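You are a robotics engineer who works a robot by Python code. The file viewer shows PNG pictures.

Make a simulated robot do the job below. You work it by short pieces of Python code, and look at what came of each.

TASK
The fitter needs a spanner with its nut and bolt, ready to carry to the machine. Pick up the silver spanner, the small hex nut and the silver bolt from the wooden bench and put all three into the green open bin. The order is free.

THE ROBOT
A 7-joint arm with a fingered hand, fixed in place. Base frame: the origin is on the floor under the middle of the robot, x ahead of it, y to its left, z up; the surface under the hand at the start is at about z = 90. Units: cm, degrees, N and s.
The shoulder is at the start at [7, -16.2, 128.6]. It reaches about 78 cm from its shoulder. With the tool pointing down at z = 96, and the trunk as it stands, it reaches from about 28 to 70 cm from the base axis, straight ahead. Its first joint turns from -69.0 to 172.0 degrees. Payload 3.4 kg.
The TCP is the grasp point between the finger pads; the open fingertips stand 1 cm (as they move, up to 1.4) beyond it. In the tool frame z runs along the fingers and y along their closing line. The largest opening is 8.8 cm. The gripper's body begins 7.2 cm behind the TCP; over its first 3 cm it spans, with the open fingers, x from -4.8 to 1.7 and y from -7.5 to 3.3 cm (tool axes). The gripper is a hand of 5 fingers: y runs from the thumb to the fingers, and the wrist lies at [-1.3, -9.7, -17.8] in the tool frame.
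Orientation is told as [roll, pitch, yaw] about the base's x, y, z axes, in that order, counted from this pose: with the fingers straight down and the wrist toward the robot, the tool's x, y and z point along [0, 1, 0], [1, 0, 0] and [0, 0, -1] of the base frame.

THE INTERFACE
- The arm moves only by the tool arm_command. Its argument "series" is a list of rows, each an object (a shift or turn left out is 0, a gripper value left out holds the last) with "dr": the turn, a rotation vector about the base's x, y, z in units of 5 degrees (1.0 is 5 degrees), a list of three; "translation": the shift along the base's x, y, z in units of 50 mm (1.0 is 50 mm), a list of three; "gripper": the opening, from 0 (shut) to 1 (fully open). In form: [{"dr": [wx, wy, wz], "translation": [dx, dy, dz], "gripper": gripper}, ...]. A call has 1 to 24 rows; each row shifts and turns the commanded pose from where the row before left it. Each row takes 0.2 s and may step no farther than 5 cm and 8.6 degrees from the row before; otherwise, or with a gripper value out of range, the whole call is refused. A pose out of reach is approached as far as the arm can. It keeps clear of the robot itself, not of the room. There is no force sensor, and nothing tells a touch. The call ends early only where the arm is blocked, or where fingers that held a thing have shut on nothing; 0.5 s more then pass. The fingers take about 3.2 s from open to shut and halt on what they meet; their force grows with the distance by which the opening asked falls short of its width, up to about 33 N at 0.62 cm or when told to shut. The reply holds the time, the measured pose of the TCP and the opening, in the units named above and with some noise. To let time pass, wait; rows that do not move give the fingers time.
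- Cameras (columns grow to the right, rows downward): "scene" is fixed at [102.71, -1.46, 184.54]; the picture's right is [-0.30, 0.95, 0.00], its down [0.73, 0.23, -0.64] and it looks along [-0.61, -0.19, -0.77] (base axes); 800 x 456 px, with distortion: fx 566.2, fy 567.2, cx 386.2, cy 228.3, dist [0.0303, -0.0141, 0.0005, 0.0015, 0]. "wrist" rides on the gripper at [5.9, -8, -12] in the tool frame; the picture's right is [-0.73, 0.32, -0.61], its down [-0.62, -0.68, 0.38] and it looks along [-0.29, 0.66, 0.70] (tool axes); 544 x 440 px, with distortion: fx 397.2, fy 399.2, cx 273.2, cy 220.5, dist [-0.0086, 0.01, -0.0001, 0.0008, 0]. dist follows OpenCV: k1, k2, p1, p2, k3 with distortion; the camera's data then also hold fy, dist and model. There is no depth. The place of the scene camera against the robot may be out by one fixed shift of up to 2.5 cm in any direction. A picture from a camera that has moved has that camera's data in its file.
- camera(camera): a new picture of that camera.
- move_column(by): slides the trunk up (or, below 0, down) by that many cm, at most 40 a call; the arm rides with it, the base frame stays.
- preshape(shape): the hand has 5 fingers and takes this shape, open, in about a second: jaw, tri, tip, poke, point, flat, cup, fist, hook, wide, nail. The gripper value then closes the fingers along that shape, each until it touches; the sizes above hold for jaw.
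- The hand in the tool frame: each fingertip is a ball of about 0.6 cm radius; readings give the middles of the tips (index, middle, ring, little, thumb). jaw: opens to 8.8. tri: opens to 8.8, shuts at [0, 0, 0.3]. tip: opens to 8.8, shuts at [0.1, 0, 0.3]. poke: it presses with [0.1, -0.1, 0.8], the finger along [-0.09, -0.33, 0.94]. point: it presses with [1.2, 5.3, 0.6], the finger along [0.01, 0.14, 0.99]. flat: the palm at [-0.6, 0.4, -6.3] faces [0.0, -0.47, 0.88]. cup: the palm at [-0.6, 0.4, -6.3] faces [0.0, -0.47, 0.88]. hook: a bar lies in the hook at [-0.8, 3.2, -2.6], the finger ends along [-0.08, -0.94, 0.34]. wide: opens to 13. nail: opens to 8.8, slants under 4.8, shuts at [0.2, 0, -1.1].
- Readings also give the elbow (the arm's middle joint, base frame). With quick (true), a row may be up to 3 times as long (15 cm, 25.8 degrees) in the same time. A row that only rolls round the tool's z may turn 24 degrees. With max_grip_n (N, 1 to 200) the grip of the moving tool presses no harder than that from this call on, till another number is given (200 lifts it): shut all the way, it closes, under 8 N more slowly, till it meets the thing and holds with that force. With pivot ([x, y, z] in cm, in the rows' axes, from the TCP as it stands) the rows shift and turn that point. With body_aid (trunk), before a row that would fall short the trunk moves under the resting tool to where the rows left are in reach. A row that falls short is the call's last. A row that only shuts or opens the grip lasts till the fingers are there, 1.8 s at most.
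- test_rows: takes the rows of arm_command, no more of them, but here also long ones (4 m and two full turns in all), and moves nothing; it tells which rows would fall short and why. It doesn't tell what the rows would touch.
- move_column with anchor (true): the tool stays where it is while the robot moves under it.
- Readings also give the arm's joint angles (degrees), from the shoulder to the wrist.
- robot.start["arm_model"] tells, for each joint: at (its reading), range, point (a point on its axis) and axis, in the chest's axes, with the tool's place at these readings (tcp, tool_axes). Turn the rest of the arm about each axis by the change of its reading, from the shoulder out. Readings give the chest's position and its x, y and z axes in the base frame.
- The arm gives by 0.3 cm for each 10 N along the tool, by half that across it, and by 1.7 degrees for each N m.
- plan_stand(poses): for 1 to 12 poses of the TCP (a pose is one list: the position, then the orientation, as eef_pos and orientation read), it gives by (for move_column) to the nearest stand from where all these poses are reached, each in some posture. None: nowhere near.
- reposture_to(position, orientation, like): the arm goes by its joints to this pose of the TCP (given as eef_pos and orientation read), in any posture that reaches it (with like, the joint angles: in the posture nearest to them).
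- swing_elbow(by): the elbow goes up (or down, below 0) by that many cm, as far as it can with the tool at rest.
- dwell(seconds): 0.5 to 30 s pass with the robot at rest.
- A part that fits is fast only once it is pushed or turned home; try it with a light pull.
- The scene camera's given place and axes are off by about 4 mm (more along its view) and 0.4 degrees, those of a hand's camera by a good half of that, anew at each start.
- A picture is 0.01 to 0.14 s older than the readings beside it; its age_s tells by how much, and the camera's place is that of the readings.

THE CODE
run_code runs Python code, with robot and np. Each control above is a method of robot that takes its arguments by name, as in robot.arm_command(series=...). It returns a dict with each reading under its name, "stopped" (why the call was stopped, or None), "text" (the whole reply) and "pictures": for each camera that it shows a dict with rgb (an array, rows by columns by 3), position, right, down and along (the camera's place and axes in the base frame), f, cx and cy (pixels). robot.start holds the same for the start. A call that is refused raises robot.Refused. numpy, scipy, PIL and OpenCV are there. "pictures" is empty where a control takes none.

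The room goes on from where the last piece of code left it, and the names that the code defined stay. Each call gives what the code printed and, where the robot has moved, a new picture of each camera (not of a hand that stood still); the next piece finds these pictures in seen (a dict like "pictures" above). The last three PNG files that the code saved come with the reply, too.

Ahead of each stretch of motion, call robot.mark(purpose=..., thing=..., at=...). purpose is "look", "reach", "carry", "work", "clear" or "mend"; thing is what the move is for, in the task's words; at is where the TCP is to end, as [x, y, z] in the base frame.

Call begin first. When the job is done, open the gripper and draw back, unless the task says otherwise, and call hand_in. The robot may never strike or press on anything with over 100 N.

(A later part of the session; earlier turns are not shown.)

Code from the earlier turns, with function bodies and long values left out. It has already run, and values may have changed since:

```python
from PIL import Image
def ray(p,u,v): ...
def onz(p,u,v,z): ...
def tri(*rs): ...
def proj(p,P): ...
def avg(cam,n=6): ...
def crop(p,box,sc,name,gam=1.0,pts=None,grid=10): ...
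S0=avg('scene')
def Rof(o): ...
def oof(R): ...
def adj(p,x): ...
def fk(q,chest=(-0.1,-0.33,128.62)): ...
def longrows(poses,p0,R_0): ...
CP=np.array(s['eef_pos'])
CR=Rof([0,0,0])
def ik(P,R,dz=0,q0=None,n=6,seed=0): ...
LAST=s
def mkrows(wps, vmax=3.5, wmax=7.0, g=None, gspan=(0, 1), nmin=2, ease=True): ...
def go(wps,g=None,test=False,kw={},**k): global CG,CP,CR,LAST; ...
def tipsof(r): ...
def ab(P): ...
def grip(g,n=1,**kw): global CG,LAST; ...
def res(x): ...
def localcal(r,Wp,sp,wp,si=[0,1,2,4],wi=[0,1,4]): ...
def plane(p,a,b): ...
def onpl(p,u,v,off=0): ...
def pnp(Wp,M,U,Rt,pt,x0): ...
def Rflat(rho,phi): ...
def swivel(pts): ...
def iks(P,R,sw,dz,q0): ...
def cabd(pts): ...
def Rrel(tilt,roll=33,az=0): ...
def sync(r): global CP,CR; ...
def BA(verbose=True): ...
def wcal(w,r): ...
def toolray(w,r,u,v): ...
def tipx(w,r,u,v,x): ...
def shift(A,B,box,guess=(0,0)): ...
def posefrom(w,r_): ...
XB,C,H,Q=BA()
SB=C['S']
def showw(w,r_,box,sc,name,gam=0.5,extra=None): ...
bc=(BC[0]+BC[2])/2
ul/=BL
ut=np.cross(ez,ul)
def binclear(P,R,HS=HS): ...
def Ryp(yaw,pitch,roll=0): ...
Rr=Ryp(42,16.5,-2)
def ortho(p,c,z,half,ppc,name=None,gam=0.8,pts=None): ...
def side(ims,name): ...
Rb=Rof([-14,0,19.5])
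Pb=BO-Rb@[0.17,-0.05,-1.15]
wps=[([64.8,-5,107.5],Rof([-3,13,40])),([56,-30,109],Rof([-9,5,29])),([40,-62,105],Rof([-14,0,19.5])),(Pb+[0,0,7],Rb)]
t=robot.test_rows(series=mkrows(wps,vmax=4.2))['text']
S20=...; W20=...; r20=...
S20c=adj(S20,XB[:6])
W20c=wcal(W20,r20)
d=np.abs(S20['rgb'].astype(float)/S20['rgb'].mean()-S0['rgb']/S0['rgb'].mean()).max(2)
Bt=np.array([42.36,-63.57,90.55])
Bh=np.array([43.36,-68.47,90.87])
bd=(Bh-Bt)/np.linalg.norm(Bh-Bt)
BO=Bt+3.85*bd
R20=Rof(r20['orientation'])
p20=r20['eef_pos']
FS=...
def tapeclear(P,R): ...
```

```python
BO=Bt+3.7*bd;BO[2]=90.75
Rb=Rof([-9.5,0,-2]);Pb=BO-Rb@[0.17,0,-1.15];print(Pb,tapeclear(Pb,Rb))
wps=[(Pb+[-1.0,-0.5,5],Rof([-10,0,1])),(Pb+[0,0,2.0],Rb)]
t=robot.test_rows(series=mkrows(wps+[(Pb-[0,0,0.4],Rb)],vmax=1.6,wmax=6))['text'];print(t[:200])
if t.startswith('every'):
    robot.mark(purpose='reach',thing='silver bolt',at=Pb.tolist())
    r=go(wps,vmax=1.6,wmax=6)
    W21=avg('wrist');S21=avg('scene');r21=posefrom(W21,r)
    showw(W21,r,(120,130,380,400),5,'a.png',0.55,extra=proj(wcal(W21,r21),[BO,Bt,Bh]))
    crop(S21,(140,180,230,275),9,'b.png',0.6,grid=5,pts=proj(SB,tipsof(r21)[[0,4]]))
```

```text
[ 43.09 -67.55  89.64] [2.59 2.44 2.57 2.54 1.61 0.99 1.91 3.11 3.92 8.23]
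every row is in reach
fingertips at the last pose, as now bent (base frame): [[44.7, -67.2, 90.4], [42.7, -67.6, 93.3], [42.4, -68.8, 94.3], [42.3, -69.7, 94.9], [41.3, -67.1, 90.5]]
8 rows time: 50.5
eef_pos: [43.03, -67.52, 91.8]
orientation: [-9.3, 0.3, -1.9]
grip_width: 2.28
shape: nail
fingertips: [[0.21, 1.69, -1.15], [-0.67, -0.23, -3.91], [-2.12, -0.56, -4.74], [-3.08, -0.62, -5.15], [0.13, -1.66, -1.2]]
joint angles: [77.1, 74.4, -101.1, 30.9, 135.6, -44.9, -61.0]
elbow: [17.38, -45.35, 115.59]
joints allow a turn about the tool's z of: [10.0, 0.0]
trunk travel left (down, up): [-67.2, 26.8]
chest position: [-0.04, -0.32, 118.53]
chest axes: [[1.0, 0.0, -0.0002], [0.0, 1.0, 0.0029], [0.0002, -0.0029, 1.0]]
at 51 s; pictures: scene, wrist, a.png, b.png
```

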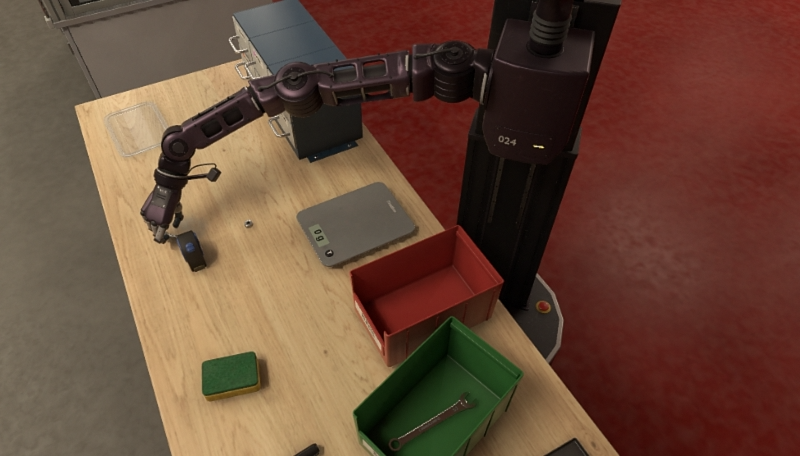

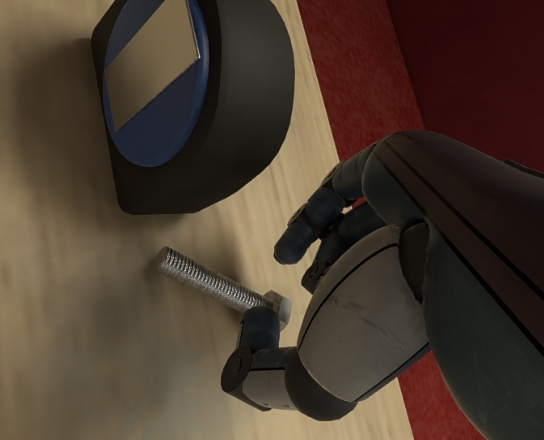

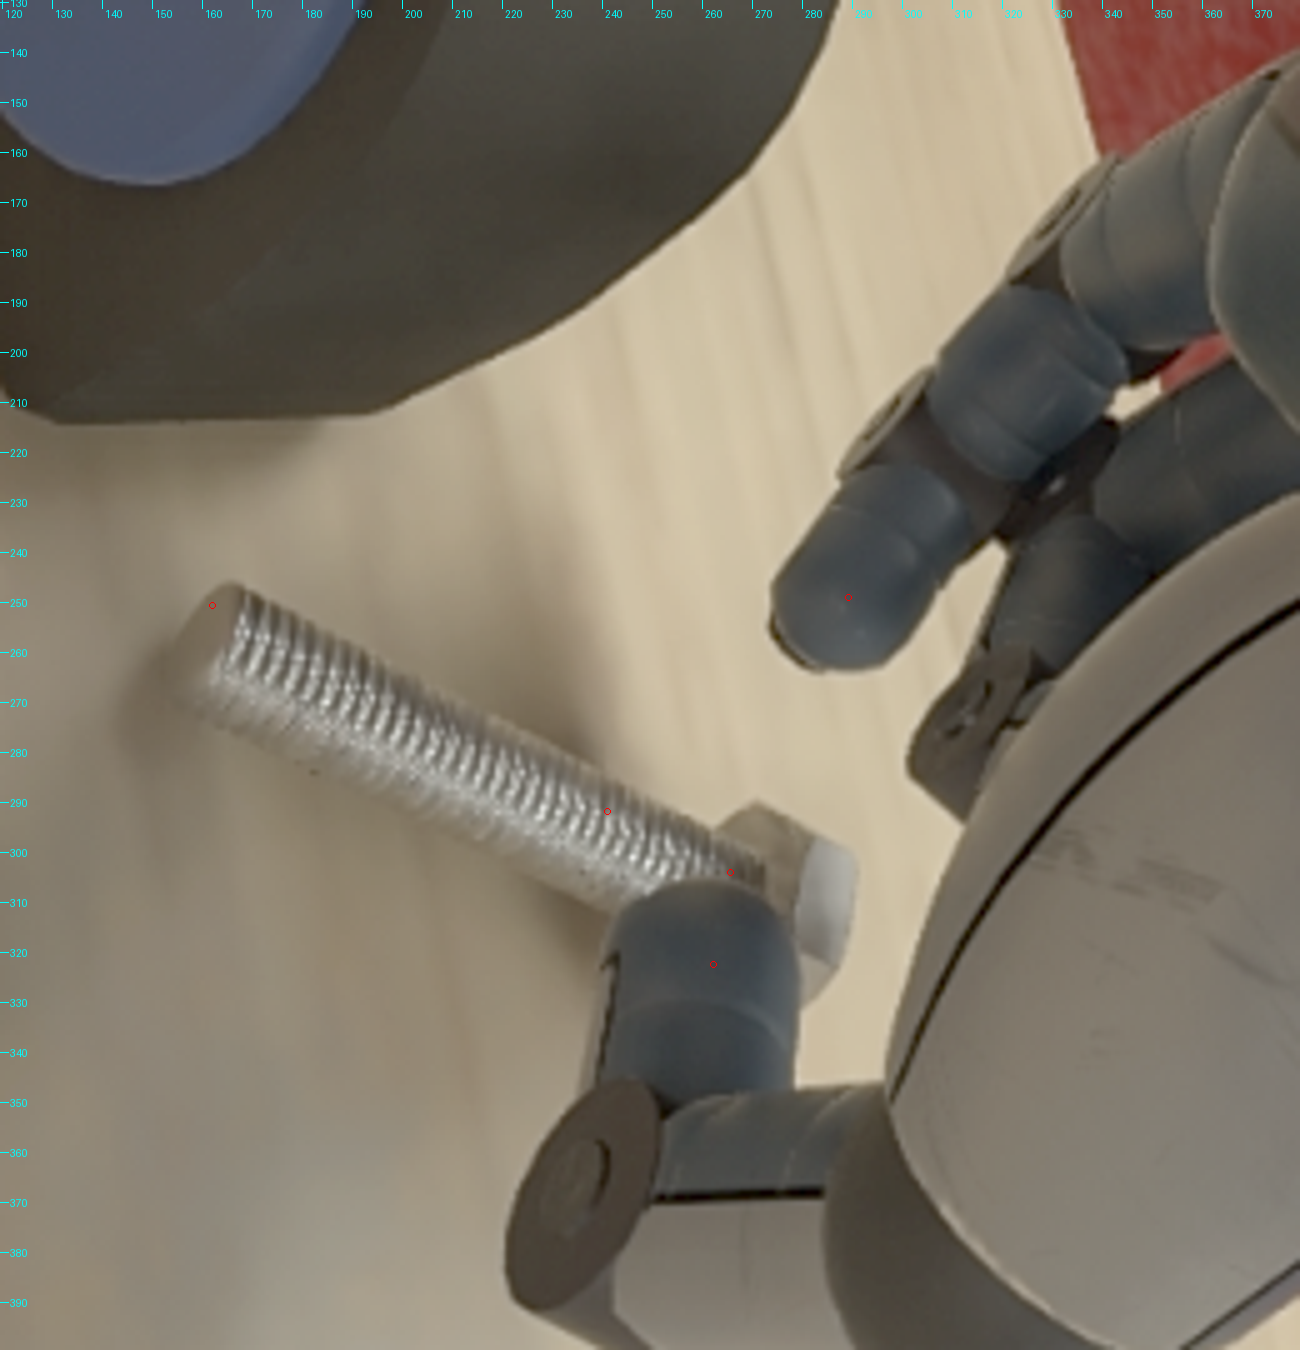

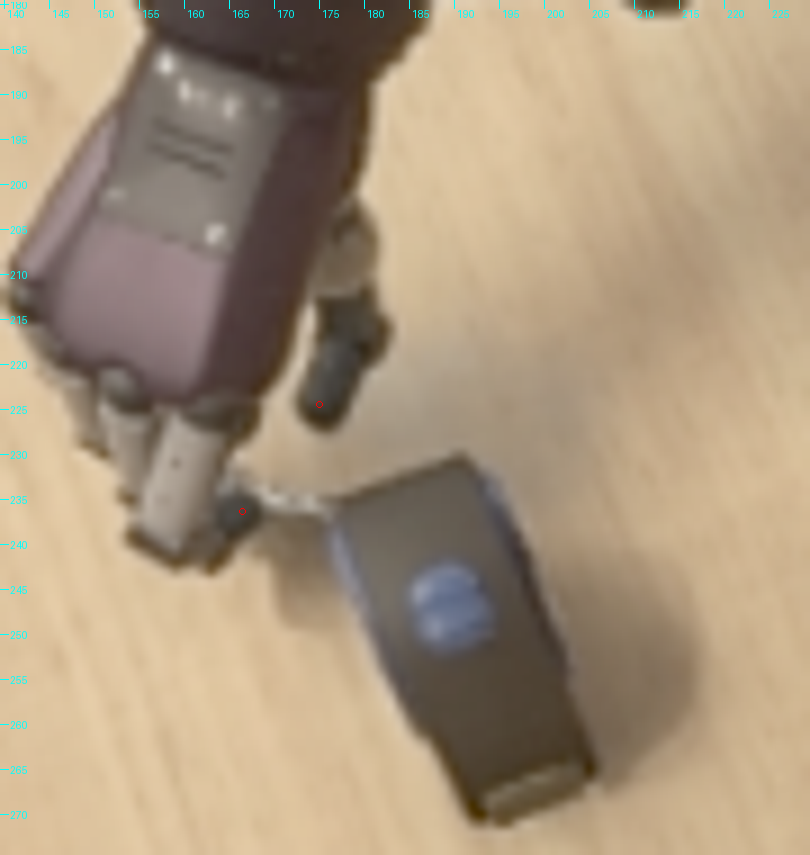

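```python
W21c=wcal(W21,r21)
print(r21,tipsof(r21)[[0,4]])
print(tri(ray(W20c,195,184.7),ray(W21c,160,257.5)))
print(tri(ray(W20c,259.5,251.5),ray(W21c,285,309.5)))
for z in (90.5,90.78): print(onz(W21c,238,297,z),onz(W20c,232,232.5,z),onz(S20c,172,235.6,z))
print(tri(ray(W20c,232,232.5),ray(W21c,238,297),ray(S20c,172,235.6)))
```

```text
{'eef_pos': array([ 43.02, -67.49,  91.68]), 'orientation': array([-9.29,  0.19, -1.97]), 'fingertips': [[0.21, 1.69, -1.15], [-0.67, -0.23, -3.91], [-2.12, -0.56, -4.74], [-3.08, -0.62, -5.15], [0.13, -1.66, -1.2]]} [[ 44.73 -67.16  92.78]
 [ 41.38 -67.11  92.85]]
(array([ 41.94, -63.56,  90.91]), [0.04, 0.04])
(array([ 43.03, -68.62,  92.04]), [0.04, 0.04])
[ 42.98 -67.32  90.5 ] [ 43.3  -67.15  90.5 ] [ 42.81 -67.77  90.5 ]
[ 42.81 -67.14  90.78] [ 43.02 -67.07  90.78] [ 42.98 -67.57  90.78]
(array([ 42.98, -67.25,  90.79]), [0.18, 0.16, 0.27])
at 51 s; pictures: none, as the robot has not moved
```

```python
Pb=np.array([42.92,-67.53,89.6])
robot.mark(purpose='reach',thing='silver bolt',at=Pb.tolist())
r=go([(Pb,Rb)],vmax=0.75)
W22=avg('wrist');r22=posefrom(W22,r);print(r22['eef_pos'],tipsof(r22)[[0,4]])
showw(W22,r,(160,170,360,400),5,'a.png',0.55)
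```

```text
4 rows time: 51.7
eef_pos: [42.93, -67.59, 89.58]
orientation: [-9.3, 0.3, -1.8]
grip_width: 2.28
shape: nail
fingertips: [[0.21, 1.69, -1.15], [-0.67, -0.23, -3.91], [-2.12, -0.56, -4.74], [-3.08, -0.62, -5.15], [0.13, -1.66, -1.2]]
joint angles: [70.8, 71.9, -98.2, 26.4, 140.9, -44.4, -65.6]
elbow: [18.55, -44.71, 114.23]
joints allow a turn about the tool's z of: [10.0, 0.0]
trunk travel left (down, up): [-67.2, 26.8]
chest position: [-0.03, -0.32, 118.54]
chest axes: [[1.0, 0.0, -0.0003], [0.0, 1.0, 0.0029], [0.0003, -0.0029, 1.0]]
[ 42.87 -67.49  89.67] [[ 44.58 -67.15  90.76]
 [ 41.23 -67.12  90.84]]
at 52 s; pictures: scene, wrist, a.png
```

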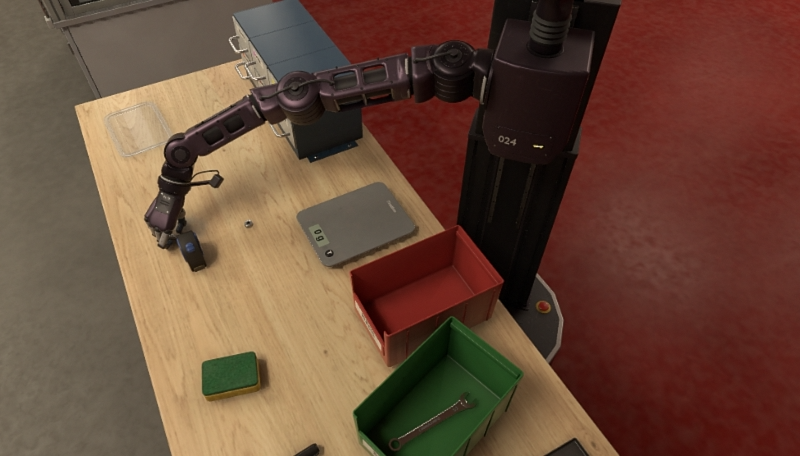

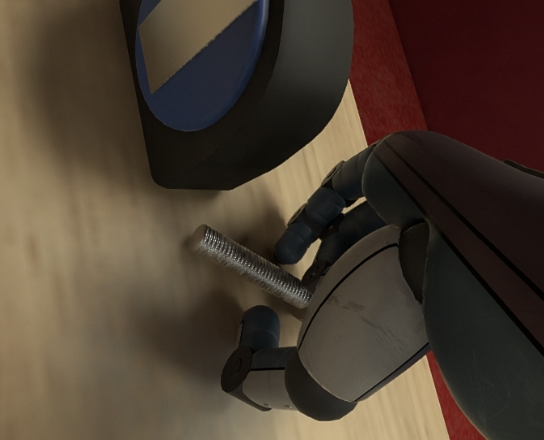

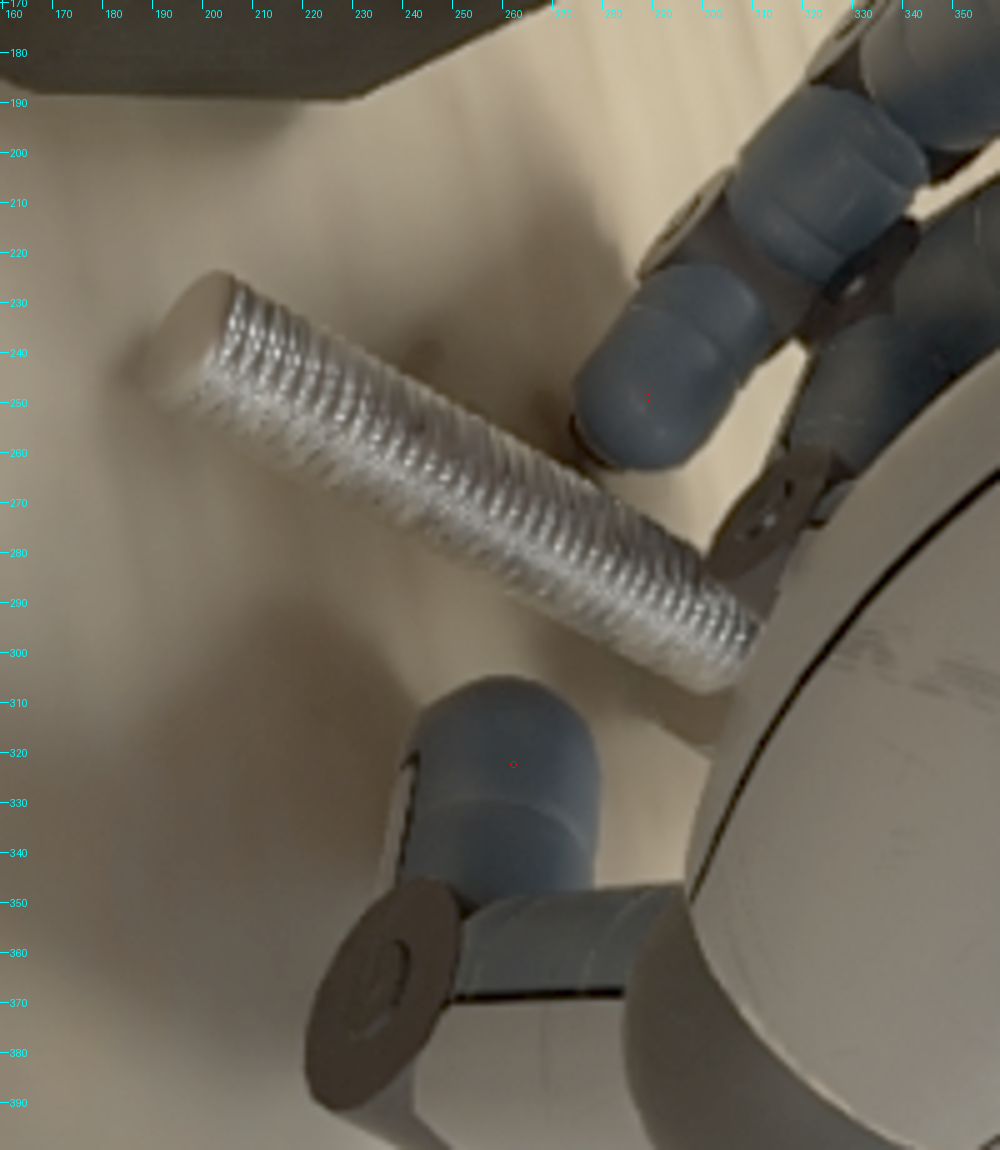

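```python
r=grip(0.0,max_grip_n=5)
W23=avg('wrist',3);showw(W23,r,(160,170,360,400),5,'a.png',0.55)
if r['grip_width']>0.5:
    robot.mark(purpose='carry',thing='silver bolt',at=[68,-3,92])
    r=go([(CP+[-0.5,-0.5,2.4],CR)],vmax=0.8)
    W24=avg('wrist',3);showw(W24,r,(160,170,360,400),5,'b.png',0.55)
```

```text
time: 53.4
eef_pos: [42.95, -67.57, 89.58]
orientation: [-9.3, 0.3, -1.8]
grip_width: 0.55
shape: nail
fingertips: [[0.31, 0.57, -1.11], [-0.7, -0.27, -4.28], [-2.08, -0.62, -5.0], [-2.96, -0.69, -5.4], [0.2, -1.29, -1.18]]
joint angles: [70.9, 71.9, -98.2, 26.4, 140.8, -44.4, -65.6]
elbow: [18.59, -44.44, 114.29]
joints allow a turn about the tool's z of: [10.0, 0.0]
trunk travel left (down, up): [-67.2, 26.8]
chest position: [-0.03, -0.31, 118.53]
chest axes: [[1.0, 0.0, -0.0003], [0.0, 1.0, 0.0029], [0.0003, -0.0029, 1.0]]
5 rows time: 54.9
eef_pos: [42.43, -68.01, 92.12]
orientation: [-9.4, 0.3, -1.8]
grip_width: 0.46
shape: nail
fingertips: [[0.43, 0.5, -1.19], [-0.73, -0.21, -4.86], [-2.14, -0.54, -5.22], [-3.12, -0.47, -5.74], [0.2, -1.29, -1.18]]
joint angles: [76.2, 74.9, -99.0, 30.0, 135.1, -46.2, -62.1]
elbow: [17.11, -45.32, 115.54]
joints allow a turn about the tool's z of: [10.0, 0.0]
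trunk travel left (down, up): [-67.2, 26.8]
chest position: [-0.04, -0.33, 118.53]
chest axes: [[1.0, 0.0, -0.0002], [0.0, 1.0, 0.003], [0.0002, -0.003, 1.0]]
at 55 s; pictures: scene, wrist, a.png, b.png
```

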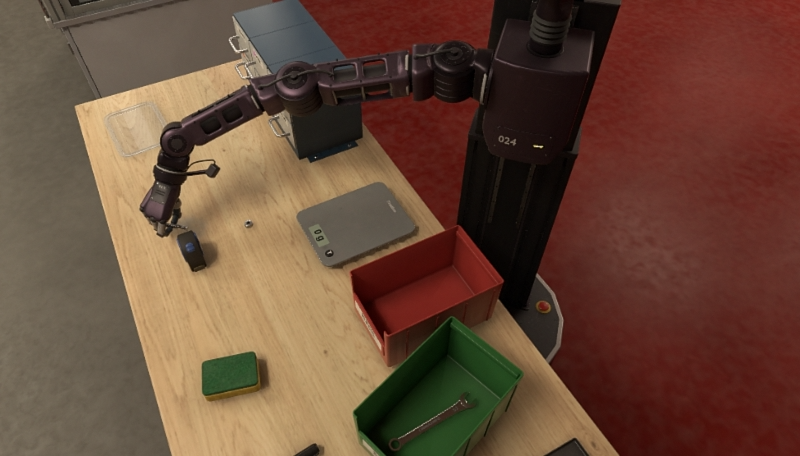

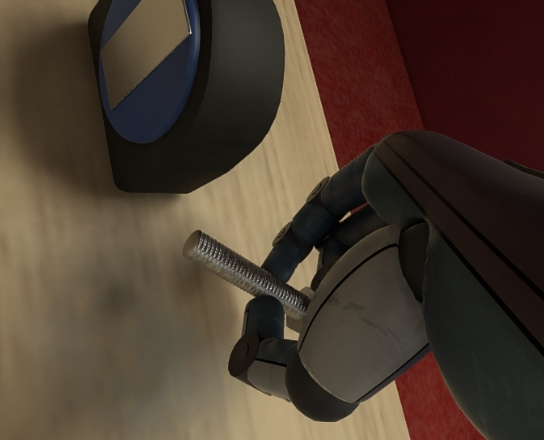

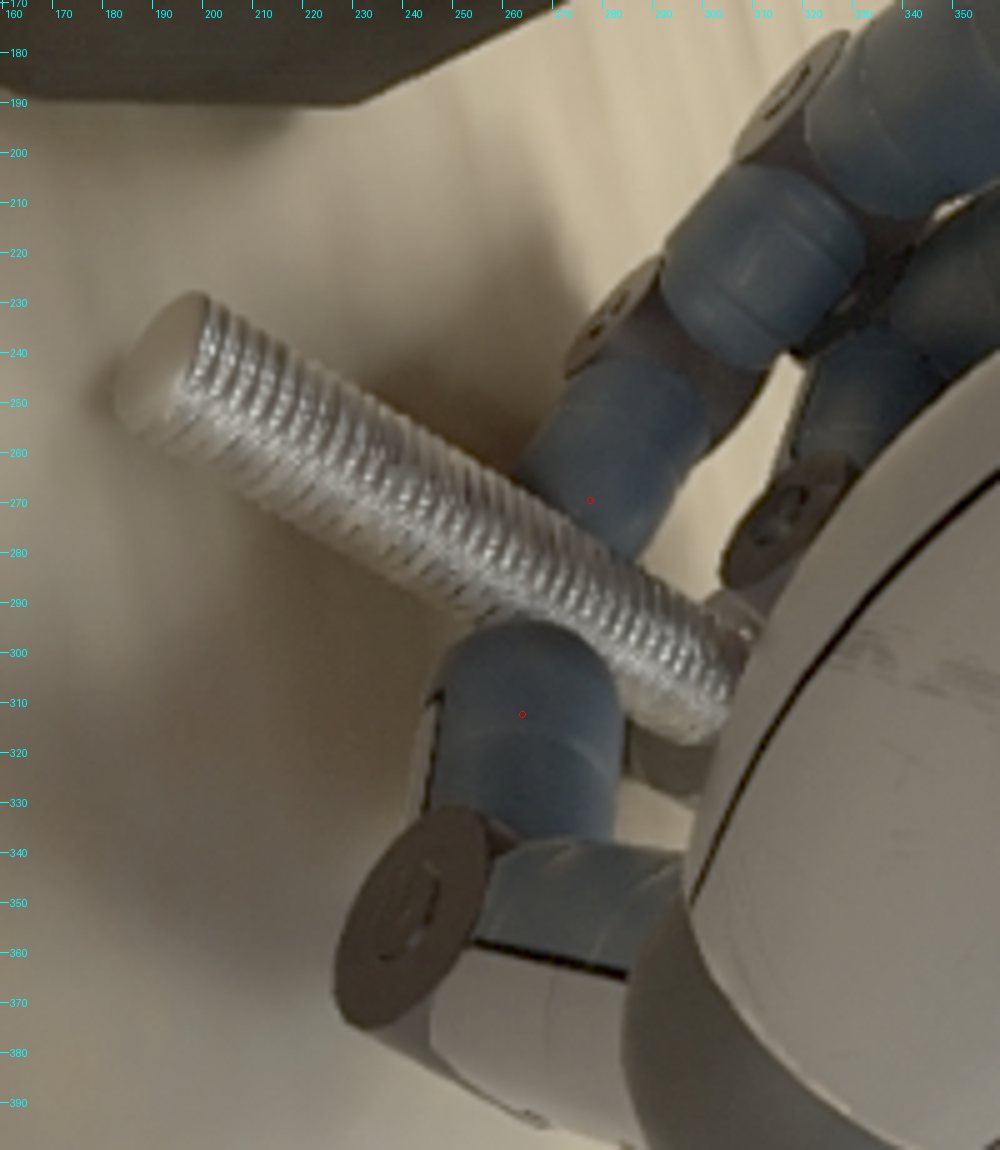

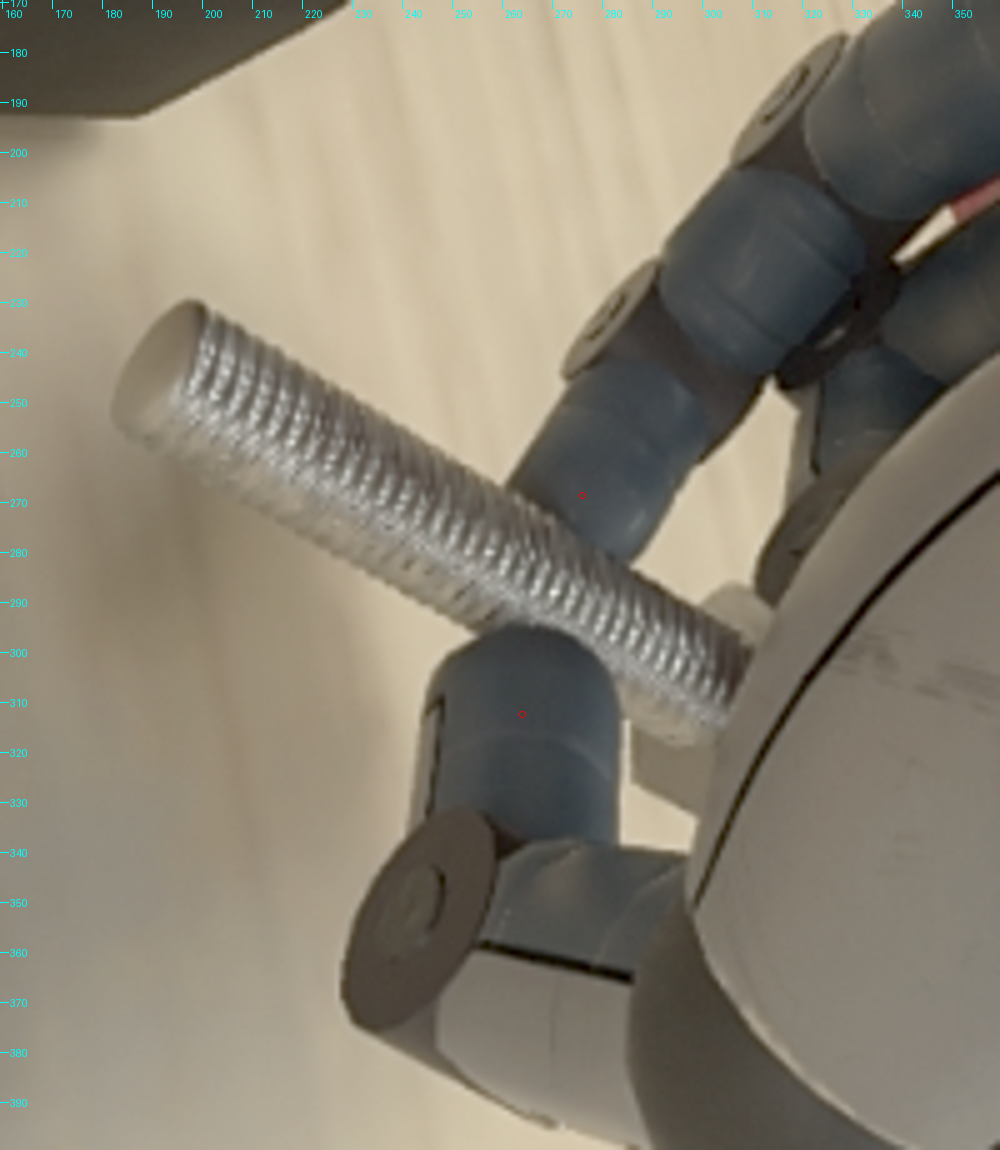

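```python
uv=lambda P:np.stack([(P-bc)@ul,(P-bc)@ut],-1)
print('spanner',uv(onz(SB,394,444,90.9)),uv(onz(SB,467,401,90.7)))
for yaw,pitch,u,v in[(0,12,3,2.3),(8,12,3,2.3),(0,8,3,2.3),(8,10,2.5,2.2)]:
    R=Ryp(yaw,pitch,-3);P=bc+u*ul+v*ut;P[2]=90.6
    print(yaw,pitch,P,binclear(P,R).round(1),uv(P+np.array([[3.9,-0.9,-1.3],[-1.5,0,-1.3],[0.2,3.3,-1.5],[0.2,-3.4,-1.5]])@R.T).round(1).tolist())
    print(robot.test_rows(series=longrows([[41.8,-68,100,-9,0,-2],[46,-58,106.5,-7,2,-2],[60,-25,108,-4,7,yaw],[P[0],P[1],105,-3,pitch,yaw],[*P,-3,pitch,yaw]],CP,CR))['text'].split('\n')[0])
```

```text
spanner [ 7.62 -2.33] [-6.54  1.62]
0 12 [68.95 -3.04 90.6 ] [0.1 2.7 5.2 2.5 3.5 4.2 1.  0.5 1.7 2.5 4.3 1.6 2.7] [[0.6, 5.5], [3.9, 1.2], [6.0, 4.1], [0.2, 1.2]]
would fall short: row 4, 5 (row 4: the arm is stretched; short by 0.9 cm and 0.0 degrees; no clear posture reaches the last pose from here; it does with the tool turned by [21.0, -21.0, -3.0] degrees about the base axes; with body_aid the robot looks for a place from which the rows are in reach)
8 12 [68.95 -3.04 90.6 ] [0.8 2.8 4.7 2.7 3.8 4.5 0.5 0.1 1.5 2.3 3.9 1.6 3.3] [[0.2, 5.2], [4.1, 1.3], [5.7, 4.6], [0.4, 0.8]]
would fall short: row 4, 5 (row 4: the arm is stretched; short by 0.9 cm and 0.0 degrees; no clear posture reaches the last pose from here; it does with the tool turned by [24.0, -18.0, -3.0] degrees about the base axes; with body_aid the robot looks for a place from which the rows are in reach)
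0 8 [68.95 -3.04 90.6 ] [-0.1  2.6  4.4  2.8  3.7  4.3  1.   0.7  2.   2.6  4.7  1.9  2.9] [[0.5, 5.5], [3.8, 1.1], [6.0, 4.1], [0.1, 1.1]]
every row is in reach
8 10 [68.46 -2.9  90.6 ] [0.9 2.4 4.3 3.  4.  4.7 0.6 0.3 2.2 2.8 4.7 1.8 3.6] [[-0.3, 5.1], [3.5, 1.2], [5.2, 4.4], [-0.2, 0.7]]
every row is in reach
at 55 s; pictures: scene, wrist
```

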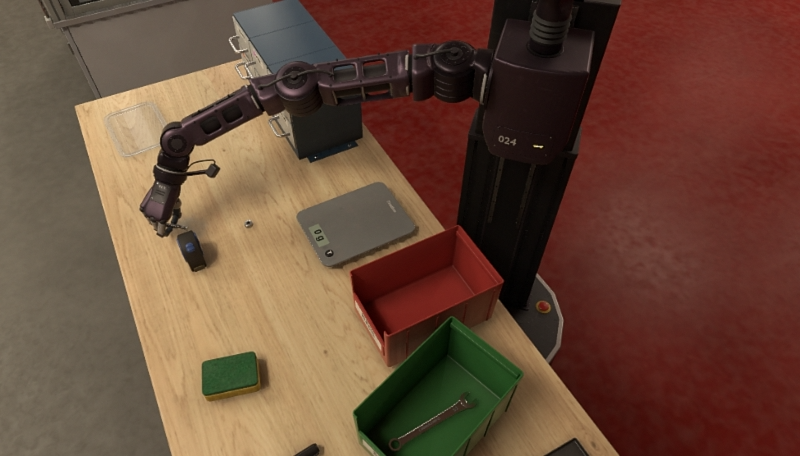

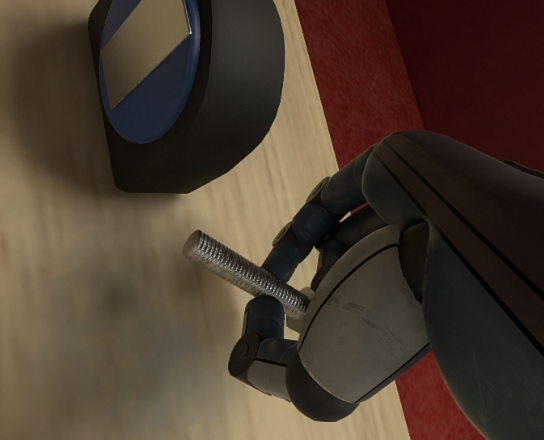

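```python
Rr2=Ryp(5,9,0);P2=bc+2.2*ul+1.5*ut;P2[2]=90.6;print(binclear(P2,Rr2).round(1))
wps=[([41.8,-68,100],Rof([-9,0,-2])),([46,-58,106.5],Rof([-7,2,-1])),([60,-25,108],Rof([-3,6,3])),([P2[0],P2[1],106],Rr2)]
t=robot.test_rows(series=mkrows(wps,vmax=3.9))['text'];print(t[:100],len(mkrows(wps,vmax=3.9)))
if t.startswith('every'):
    robot.mark(purpose='carry',thing='silver bolt',at=P2.tolist())
    r=go(wps,vmax=3.9)
    if not r['stopped'] and r['grip_width']>0.25:
        r=go([(P2,Rr2)],vmax=2.6)
```

```text
[1.8 1.1 3.4 2.2 4.9 5.4 1.7 1.5 2.5 3.2 3.8 3.  4.7]
every row is in reach
fingertips at the last pose, as now bent (base frame): [[68.4, -2.9, 107.1], [ 23
23 rows time: 60.6
eef_pos: [67.81, -3.4, 106.17]
orientation: [0.1, 8.9, 4.8]
grip_width: 0.45
shape: nail
fingertips: [[0.43, 0.5, -1.19], [-0.73, -0.21, -4.86], [-2.14, -0.54, -5.22], [-3.12, -0.47, -5.74], [0.2, -1.29, -1.18]]
joint angles: [99.0, 6.7, -96.0, 40.1, 85.6, -69.1, 30.5]
elbow: [37.52, -17.11, 123.07]
joints allow a turn about the tool's z of: [30.0, -30.0]
trunk travel left (down, up): [-67.2, 26.8]
chest position: [0.16, -0.07, 118.45]
chest axes: [[1.0, 0.0, -0.0014], [0.0, 1.0, 0.0011], [0.0014, -0.0011, 1.0]]
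8 rows time: 62.5
eef_pos: [67.78, -3.49, 90.51]
orientation: [0.1, 9.0, 4.8]
grip_width: 0.45
shape: nail
fingertips: [[0.43, 0.5, -1.19], [-0.73, -0.21, -4.86], [-2.14, -0.54, -5.22], [-3.12, -0.47, -5.74], [0.2, -1.29, -1.18]]
joint angles: [84.3, 6.0, -100.8, 38.7, 79.7, -54.2, 34.3]
elbow: [37.68, -16.74, 114.87]
joints allow a turn about the tool's z of: [30.0, -20.0]
trunk travel left (down, up): [-67.2, 26.8]
chest position: [0.22, -0.12, 118.38]
chest axes: [[1.0, 0.0, -0.0015], [0.0, 1.0, 0.0009], [0.0015, -0.0009, 1.0]]
at 63 s; pictures: scene, wrist
```

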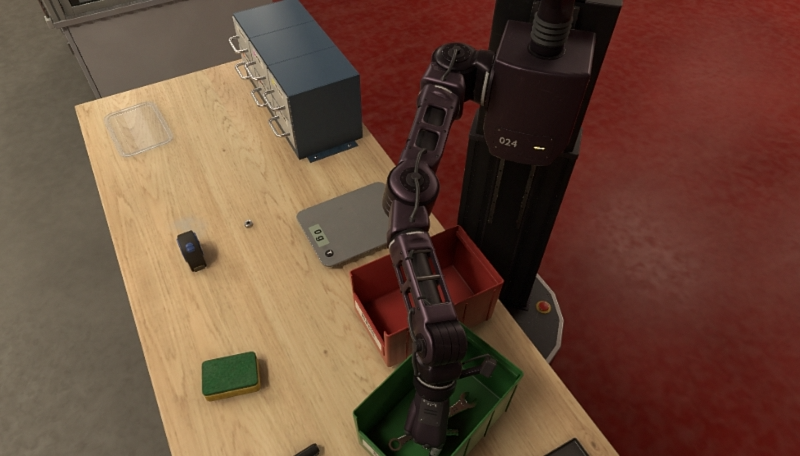

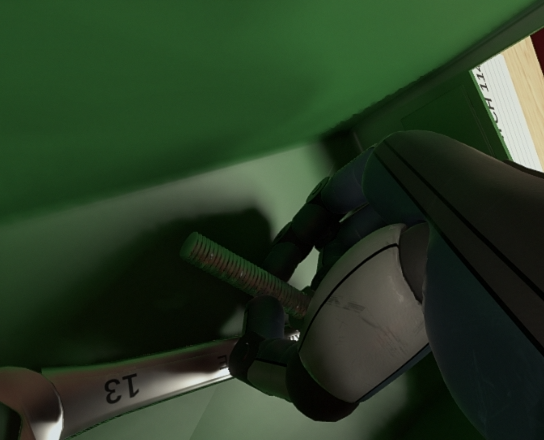

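```python
robot.mark(purpose='clear',thing='silver bolt',at=CP.tolist())
r=grip(0.31)
NU=np.array([34.85,-53.68,90.75])
for yaw in (0,-30,-55):
  R=Rof([0,0,yaw]);P=NU-R@[0.17,0,-1.15]
  for dz in (0,-10):
    for sw in (10,40):
        q,e,pts=iks(P,R,sw,dz,np.array([30,80,-50,90,60,-45,20.]));print(yaw,dz,sw,q.round(),e,pts[3].round(),cabd(pts))
for yaw,pitch,u,v in[(-20,5,1,-1.5),(-10,5,0.5,-1.0),(-27,5,1,-1.5)]:
    R=Ryp(yaw,pitch,0);P=bc+u*ul+v*ut;P[2]=90.6
    print(yaw,pitch,P,binclear(P,R).round(1),ik(P,R,0,q0=[75,5,-70,30,60,-50,40],n=1)[:3])
S25=avg('scene',16);side([ortho(C['0'],NU,90.85,1.8,130,gam=1.8),ortho(adj(S25,XB[:6]),NU,90.85,1.8,130,gam=1.5)],'a.png')
```

```text
time: 63.9
eef_pos: [67.79, -3.53, 90.56]
orientation: [0.1, 8.9, 4.8]
grip_width: 2.73
shape: nail
fingertips: [[0.07, 1.89, -1.05], [-0.7, -0.31, -3.99], [-2.13, -0.42, -4.68], [-2.96, -0.67, -5.41], [0.11, -1.95, -1.14]]
joint angles: [84.3, 6.0, -100.8, 38.7, 79.7, -54.2, 34.3]
elbow: [37.68, -16.74, 114.87]
joints allow a turn about the tool's z of: [30.0, -20.0]
trunk travel left (down, up): [-67.2, 26.8]
chest position: [0.21, -0.13, 118.38]
chest axes: [[1.0, 0.0, -0.0014], [0.0, 1.0, 0.001], [0.0014, -0.001, 1.0]]
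0 0 10 [-35.  71.  13.  78.  99. -30. -32.] 0.0 [  4. -46. 119.] 5.1
0 0 40 [-39.  88.  -7.  78. 151. -13. -63.] 0.0 [  8. -47. 126.] 9.1
0 -10 10 [ 108.  106. -125.   90.   98.  -37.  -21.] 0.0 [  2. -47. 115.] 3.2
0 -10 40 [ 25. 103. -66.  90. 140. -17. -45.] 0.0 [  6. -47. 123.] 8.0
-30 0 10 [ 102.   93. -147.   92.   30.  -21.   80.] 1.39 [  7. -47. 126.] 9.4
-30 0 40 [  78.   91. -126.   91.   26.  -19.   87.] 0.0 [  8. -47. 127.] 9.7
-30 -10 10 [ 105.  107. -123.  102.   56.  -42.   42.] 0.0 [  1. -46. 115.] 3.6
-30 -10 40 [ 21. 105. -62. 102.  48. -22.  71.] 0.0 [  6. -47. 125.] 8.7
-55 0 10 [-30.  72.   4.  96.  29. -52.  82.] 0.0 [  5. -46. 119.] 7.0
-55 0 40 [  99.   87. -147.   96.   28.  -41.  110.] 0.03 [ 11. -47. 127.] 11.9
-55 -10 10 [ 110.  103. -128.  107.   42.  -60.   78.] 0.0 [  3. -47. 115.] 4.5
-55 -10 40 [  4. 105. -45. 107.  42. -42. 102.] 0.0 [  9. -47. 125.] 10.9
-20 5 [65.45 -5.52 90.6 ] [ 1.1 -0.4  2.7 -0.   3.1  3.6  4.8  4.9  0.6  0.7  0.1  3.8  5. ] (array([ 71.89,   5.7 , -99.02,  40.99,  53.14, -55.52,  73.08]), 0.0, 25.5)
-10 5 [65.23 -4.85 90.6 ] [ 0.6 -0.7  2.4 -0.   3.1  3.6  5.2  4.9  1.7  1.8  0.7  4.2  4.2] (array([ 71.97,   8.07, -98.96,  44.73,  54.37, -51.27,  64.69]), 0.0, 29.7)
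-27 5 [65.45 -5.52 90.6 ] [0.3 0.1 3.1 0.4 3.5 4.  4.5 4.5 0.2 0.4 0.1 3.8 4.5] (array([  75.86,    1.87, -113.27,   37.18,   64.99,  -54.22,   81.47]), 0.0, 24.9)
at 64 s; pictures: scene, wrist, a.png
```

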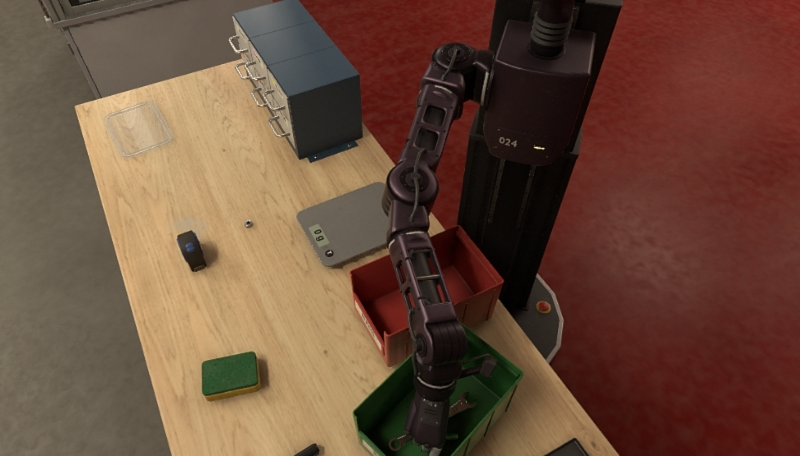

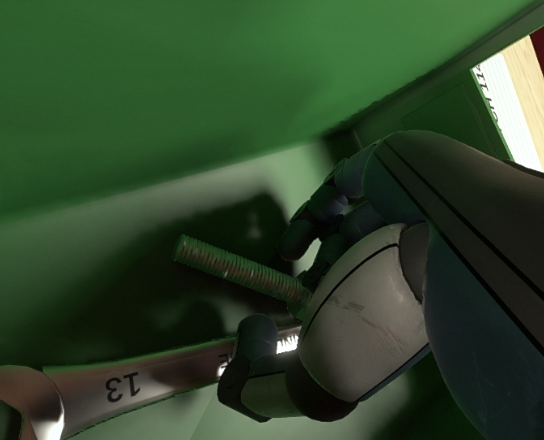

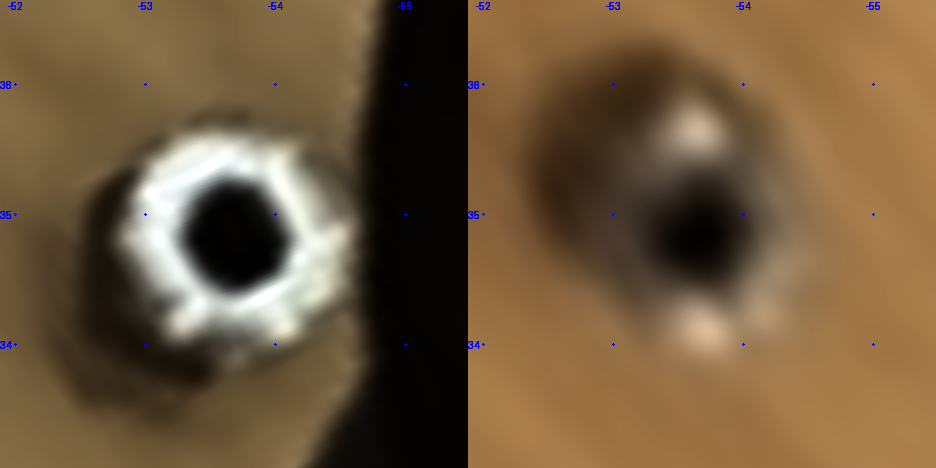

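```python
robot.mark(purpose='clear',thing='silver bolt',at=(CP+[0,0,10]).tolist())
r=robot.move_column(by=10);print(r['text'][:90]);CP=CP+[0,0,10];print(CP)
Rn_=Rof([0,0,-28]);Pn=NU-Rn_@[0.15,0,-1.15]
wps=[([66.8,-4.5,106.5],Rof([0,7,2])),([55,-27,109],Rof([0,3,-12])),([38.5,-50.5,104.5],Rof([0,0,-27])),(Pn+[0,0,7],Rn_)]
t=robot.test_rows(series=mkrows(wps,vmax=4.0))['text'];print(t[:100])
if t.startswith('every'):
    robot.mark(purpose='reach',thing='small hex nut',at=Pn.tolist())
    r=go(wps,vmax=4.0)
    W26=avg('wrist');S26=avg('scene');r26=posefrom(W26,r);W26c=wcal(W26,r26)
    showw(W26,r,(60,220,320,440),4,'a.png',0.6,extra=proj(W26c,NU))
    ortho(W26c,NU,90.9,2.2,150,'b.png')
```

```text
time: 65.6
eef_pos: [67.83, -3.44, 100.56]
orientation: [0.1, 9.0, 4.8]
grip_width: 2.72
s
[ 67.87  -3.39 100.6 ]
every row is in reach
fingertips at the last pose, as now bent (base frame): [[36.4, -54.6, 97.7], [
20 rows time: 70.5
eef_pos: [34.78, -53.74, 96.65]
orientation: [0.2, 0.2, -28.0]
grip_width: 2.72
shape: nail
fingertips: [[0.07, 1.89, -1.05], [-0.7, -0.31, -3.99], [-2.1, -0.63, -4.65], [-3.02, -0.67, -5.31], [0.11, -1.95, -1.14]]
joint angles: [98.1, 103.4, -124.5, 100.0, 54.0, -33.7, 46.7]
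elbow: [2.81, -46.77, 126.12]
joints allow a turn about the tool's z of: [100.0, -10.0]
trunk travel left (down, up): [-77.2, 16.8]
chest position: [-0.05, -0.37, 128.47]
chest axes: [[1.0, 0.0, 0.0003], [0.0, 1.0, 0.0027], [-0.0003, -0.0027, 1.0]]
at 71 s; pictures: scene, wrist, a.png, b.png
```

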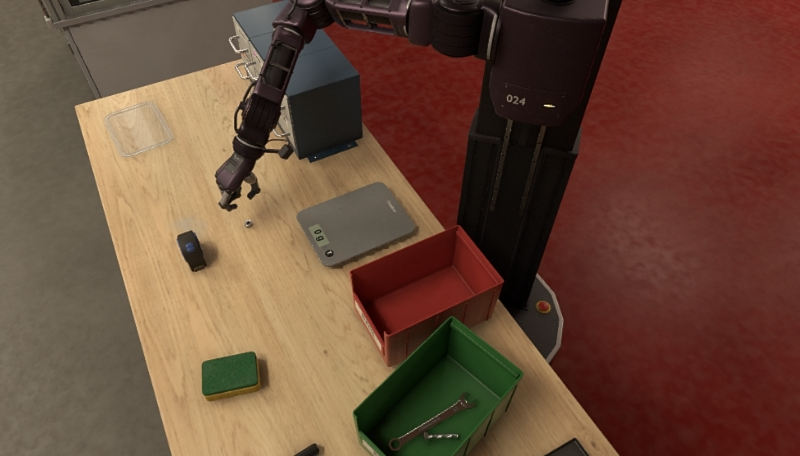

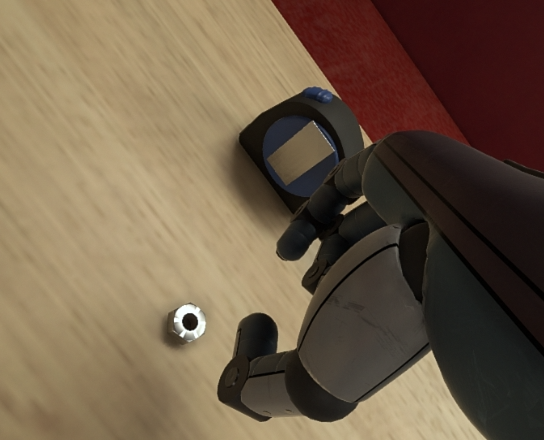

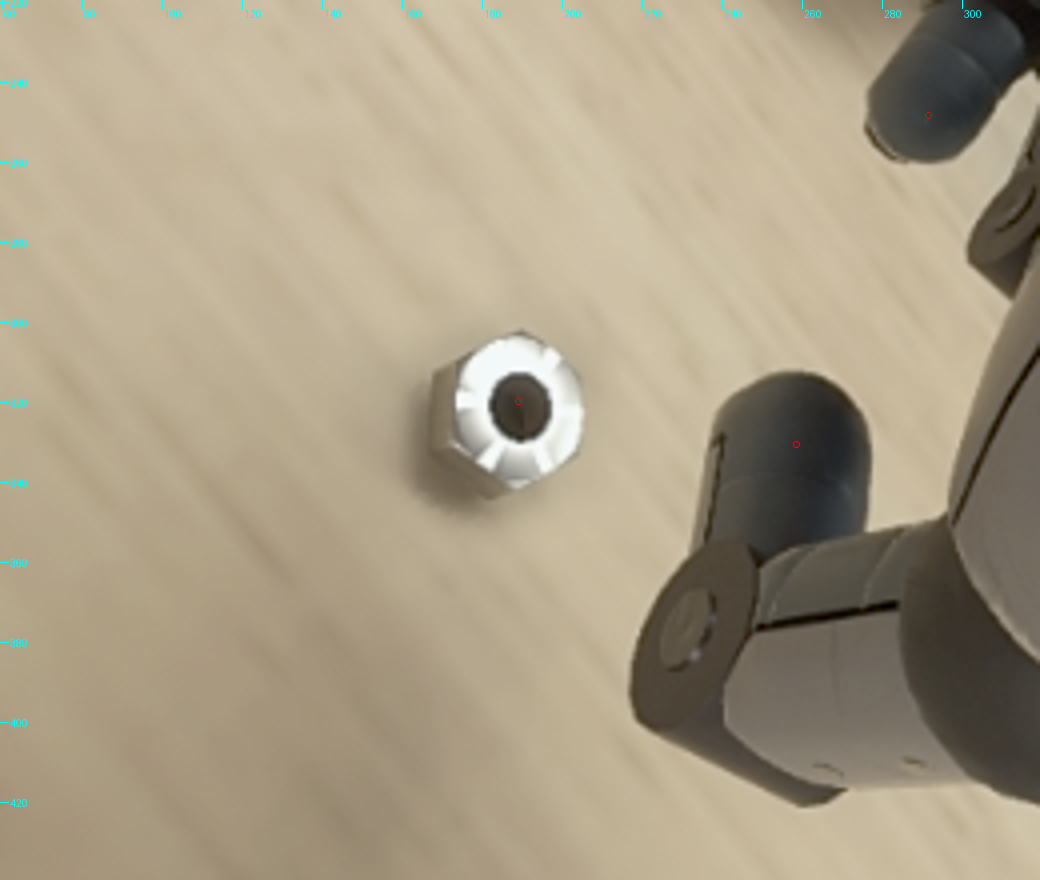

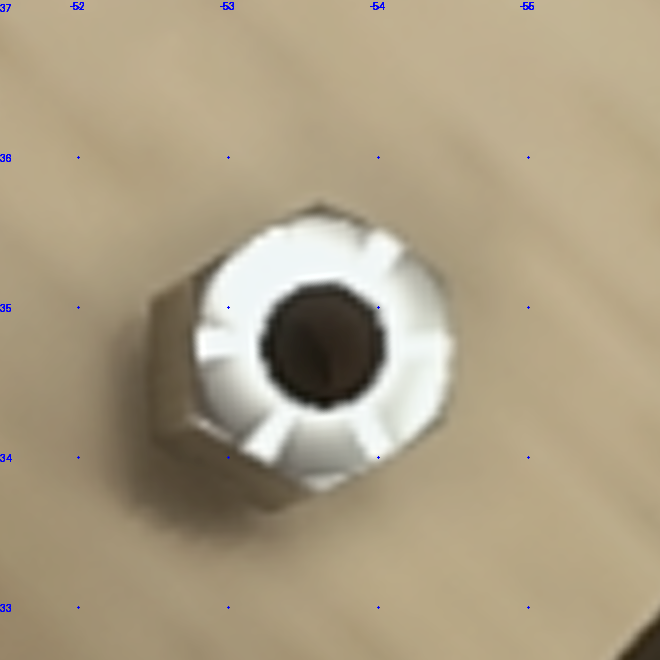

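```python
print(tri(ray(W26c,189.5,321),ray(adj(S26,XB[:6]),248,222.6),ray(C['0'],202,388.2)))
NU=np.array([34.78,-53.65,90.6]);Rn_=Rof([0,0,-30]);Pn=NU-Rn_@[0.17,-0.05,-1.15]
q=np.array(LAST['joint angles']);sw=swivel(fk(q)[2]);cl=[cabd(iks(Pn,Rn_,s_,0,q)[2]) for s_ in(sw,sw-10)];print(sw,cl,Pn)
t=robot.test_rows(series=mkrows([(Pn,Rn_)],vmax=1.3))['text'];print(t[:100])
if t.startswith('every') and cl[0]>5.5:
    robot.mark(purpose='reach',thing='small hex nut',at=Pn.tolist())
    r=go([(Pn,Rn_)],vmax=1.3)
    W27=avg('wrist');r27=posefrom(W27,r);print(r27['eef_pos'],tipsof(r27)[[0,4]])
    showw(W27,r,(190,190,360,400),6,'a.png',0.55)
```

```text
(array([ 34.82, -53.69,  90.75]), [0.03, 0.04, 0.04])
18.304007434786172 [9.4, 9.4] [ 34.74 -53.82  89.45]
every row is in reach
fingertips at the last pose, as now bent (base frame): [[36.3, -54.7, 90.6], [
7 rows time: 72.3
eef_pos: [34.7, -53.88, 89.5]
orientation: [0.1, -0.2, -29.7]
grip_width: 2.76
shape: nail
fingertips: [[0.07, 1.89, -1.05], [-0.7, -0.31, -3.99], [-2.1, -0.63, -4.65], [-3.02, -0.67, -5.31], [0.11, -1.95, -1.14]]
joint angles: [85.4, 91.9, -132.6, 91.6, 26.4, -19.9, 85.4]
elbow: [7.89, -47.15, 126.48]
joints allow a turn about the tool's z of: [140.0, -10.0]
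trunk travel left (down, up): [-77.2, 16.8]
chest position: [-0.05, -0.34, 128.52]
chest axes: [[1.0, 0.0, 0.0002], [0.0, 1.0, 0.0025], [-0.0002, -0.0025, 1.0]]
[ 34.78 -53.79  89.55] [[ 36.45 -54.67  90.6 ]
 [ 33.14 -52.72  90.68]]
at 72 s; pictures: scene, wrist, a.png
```

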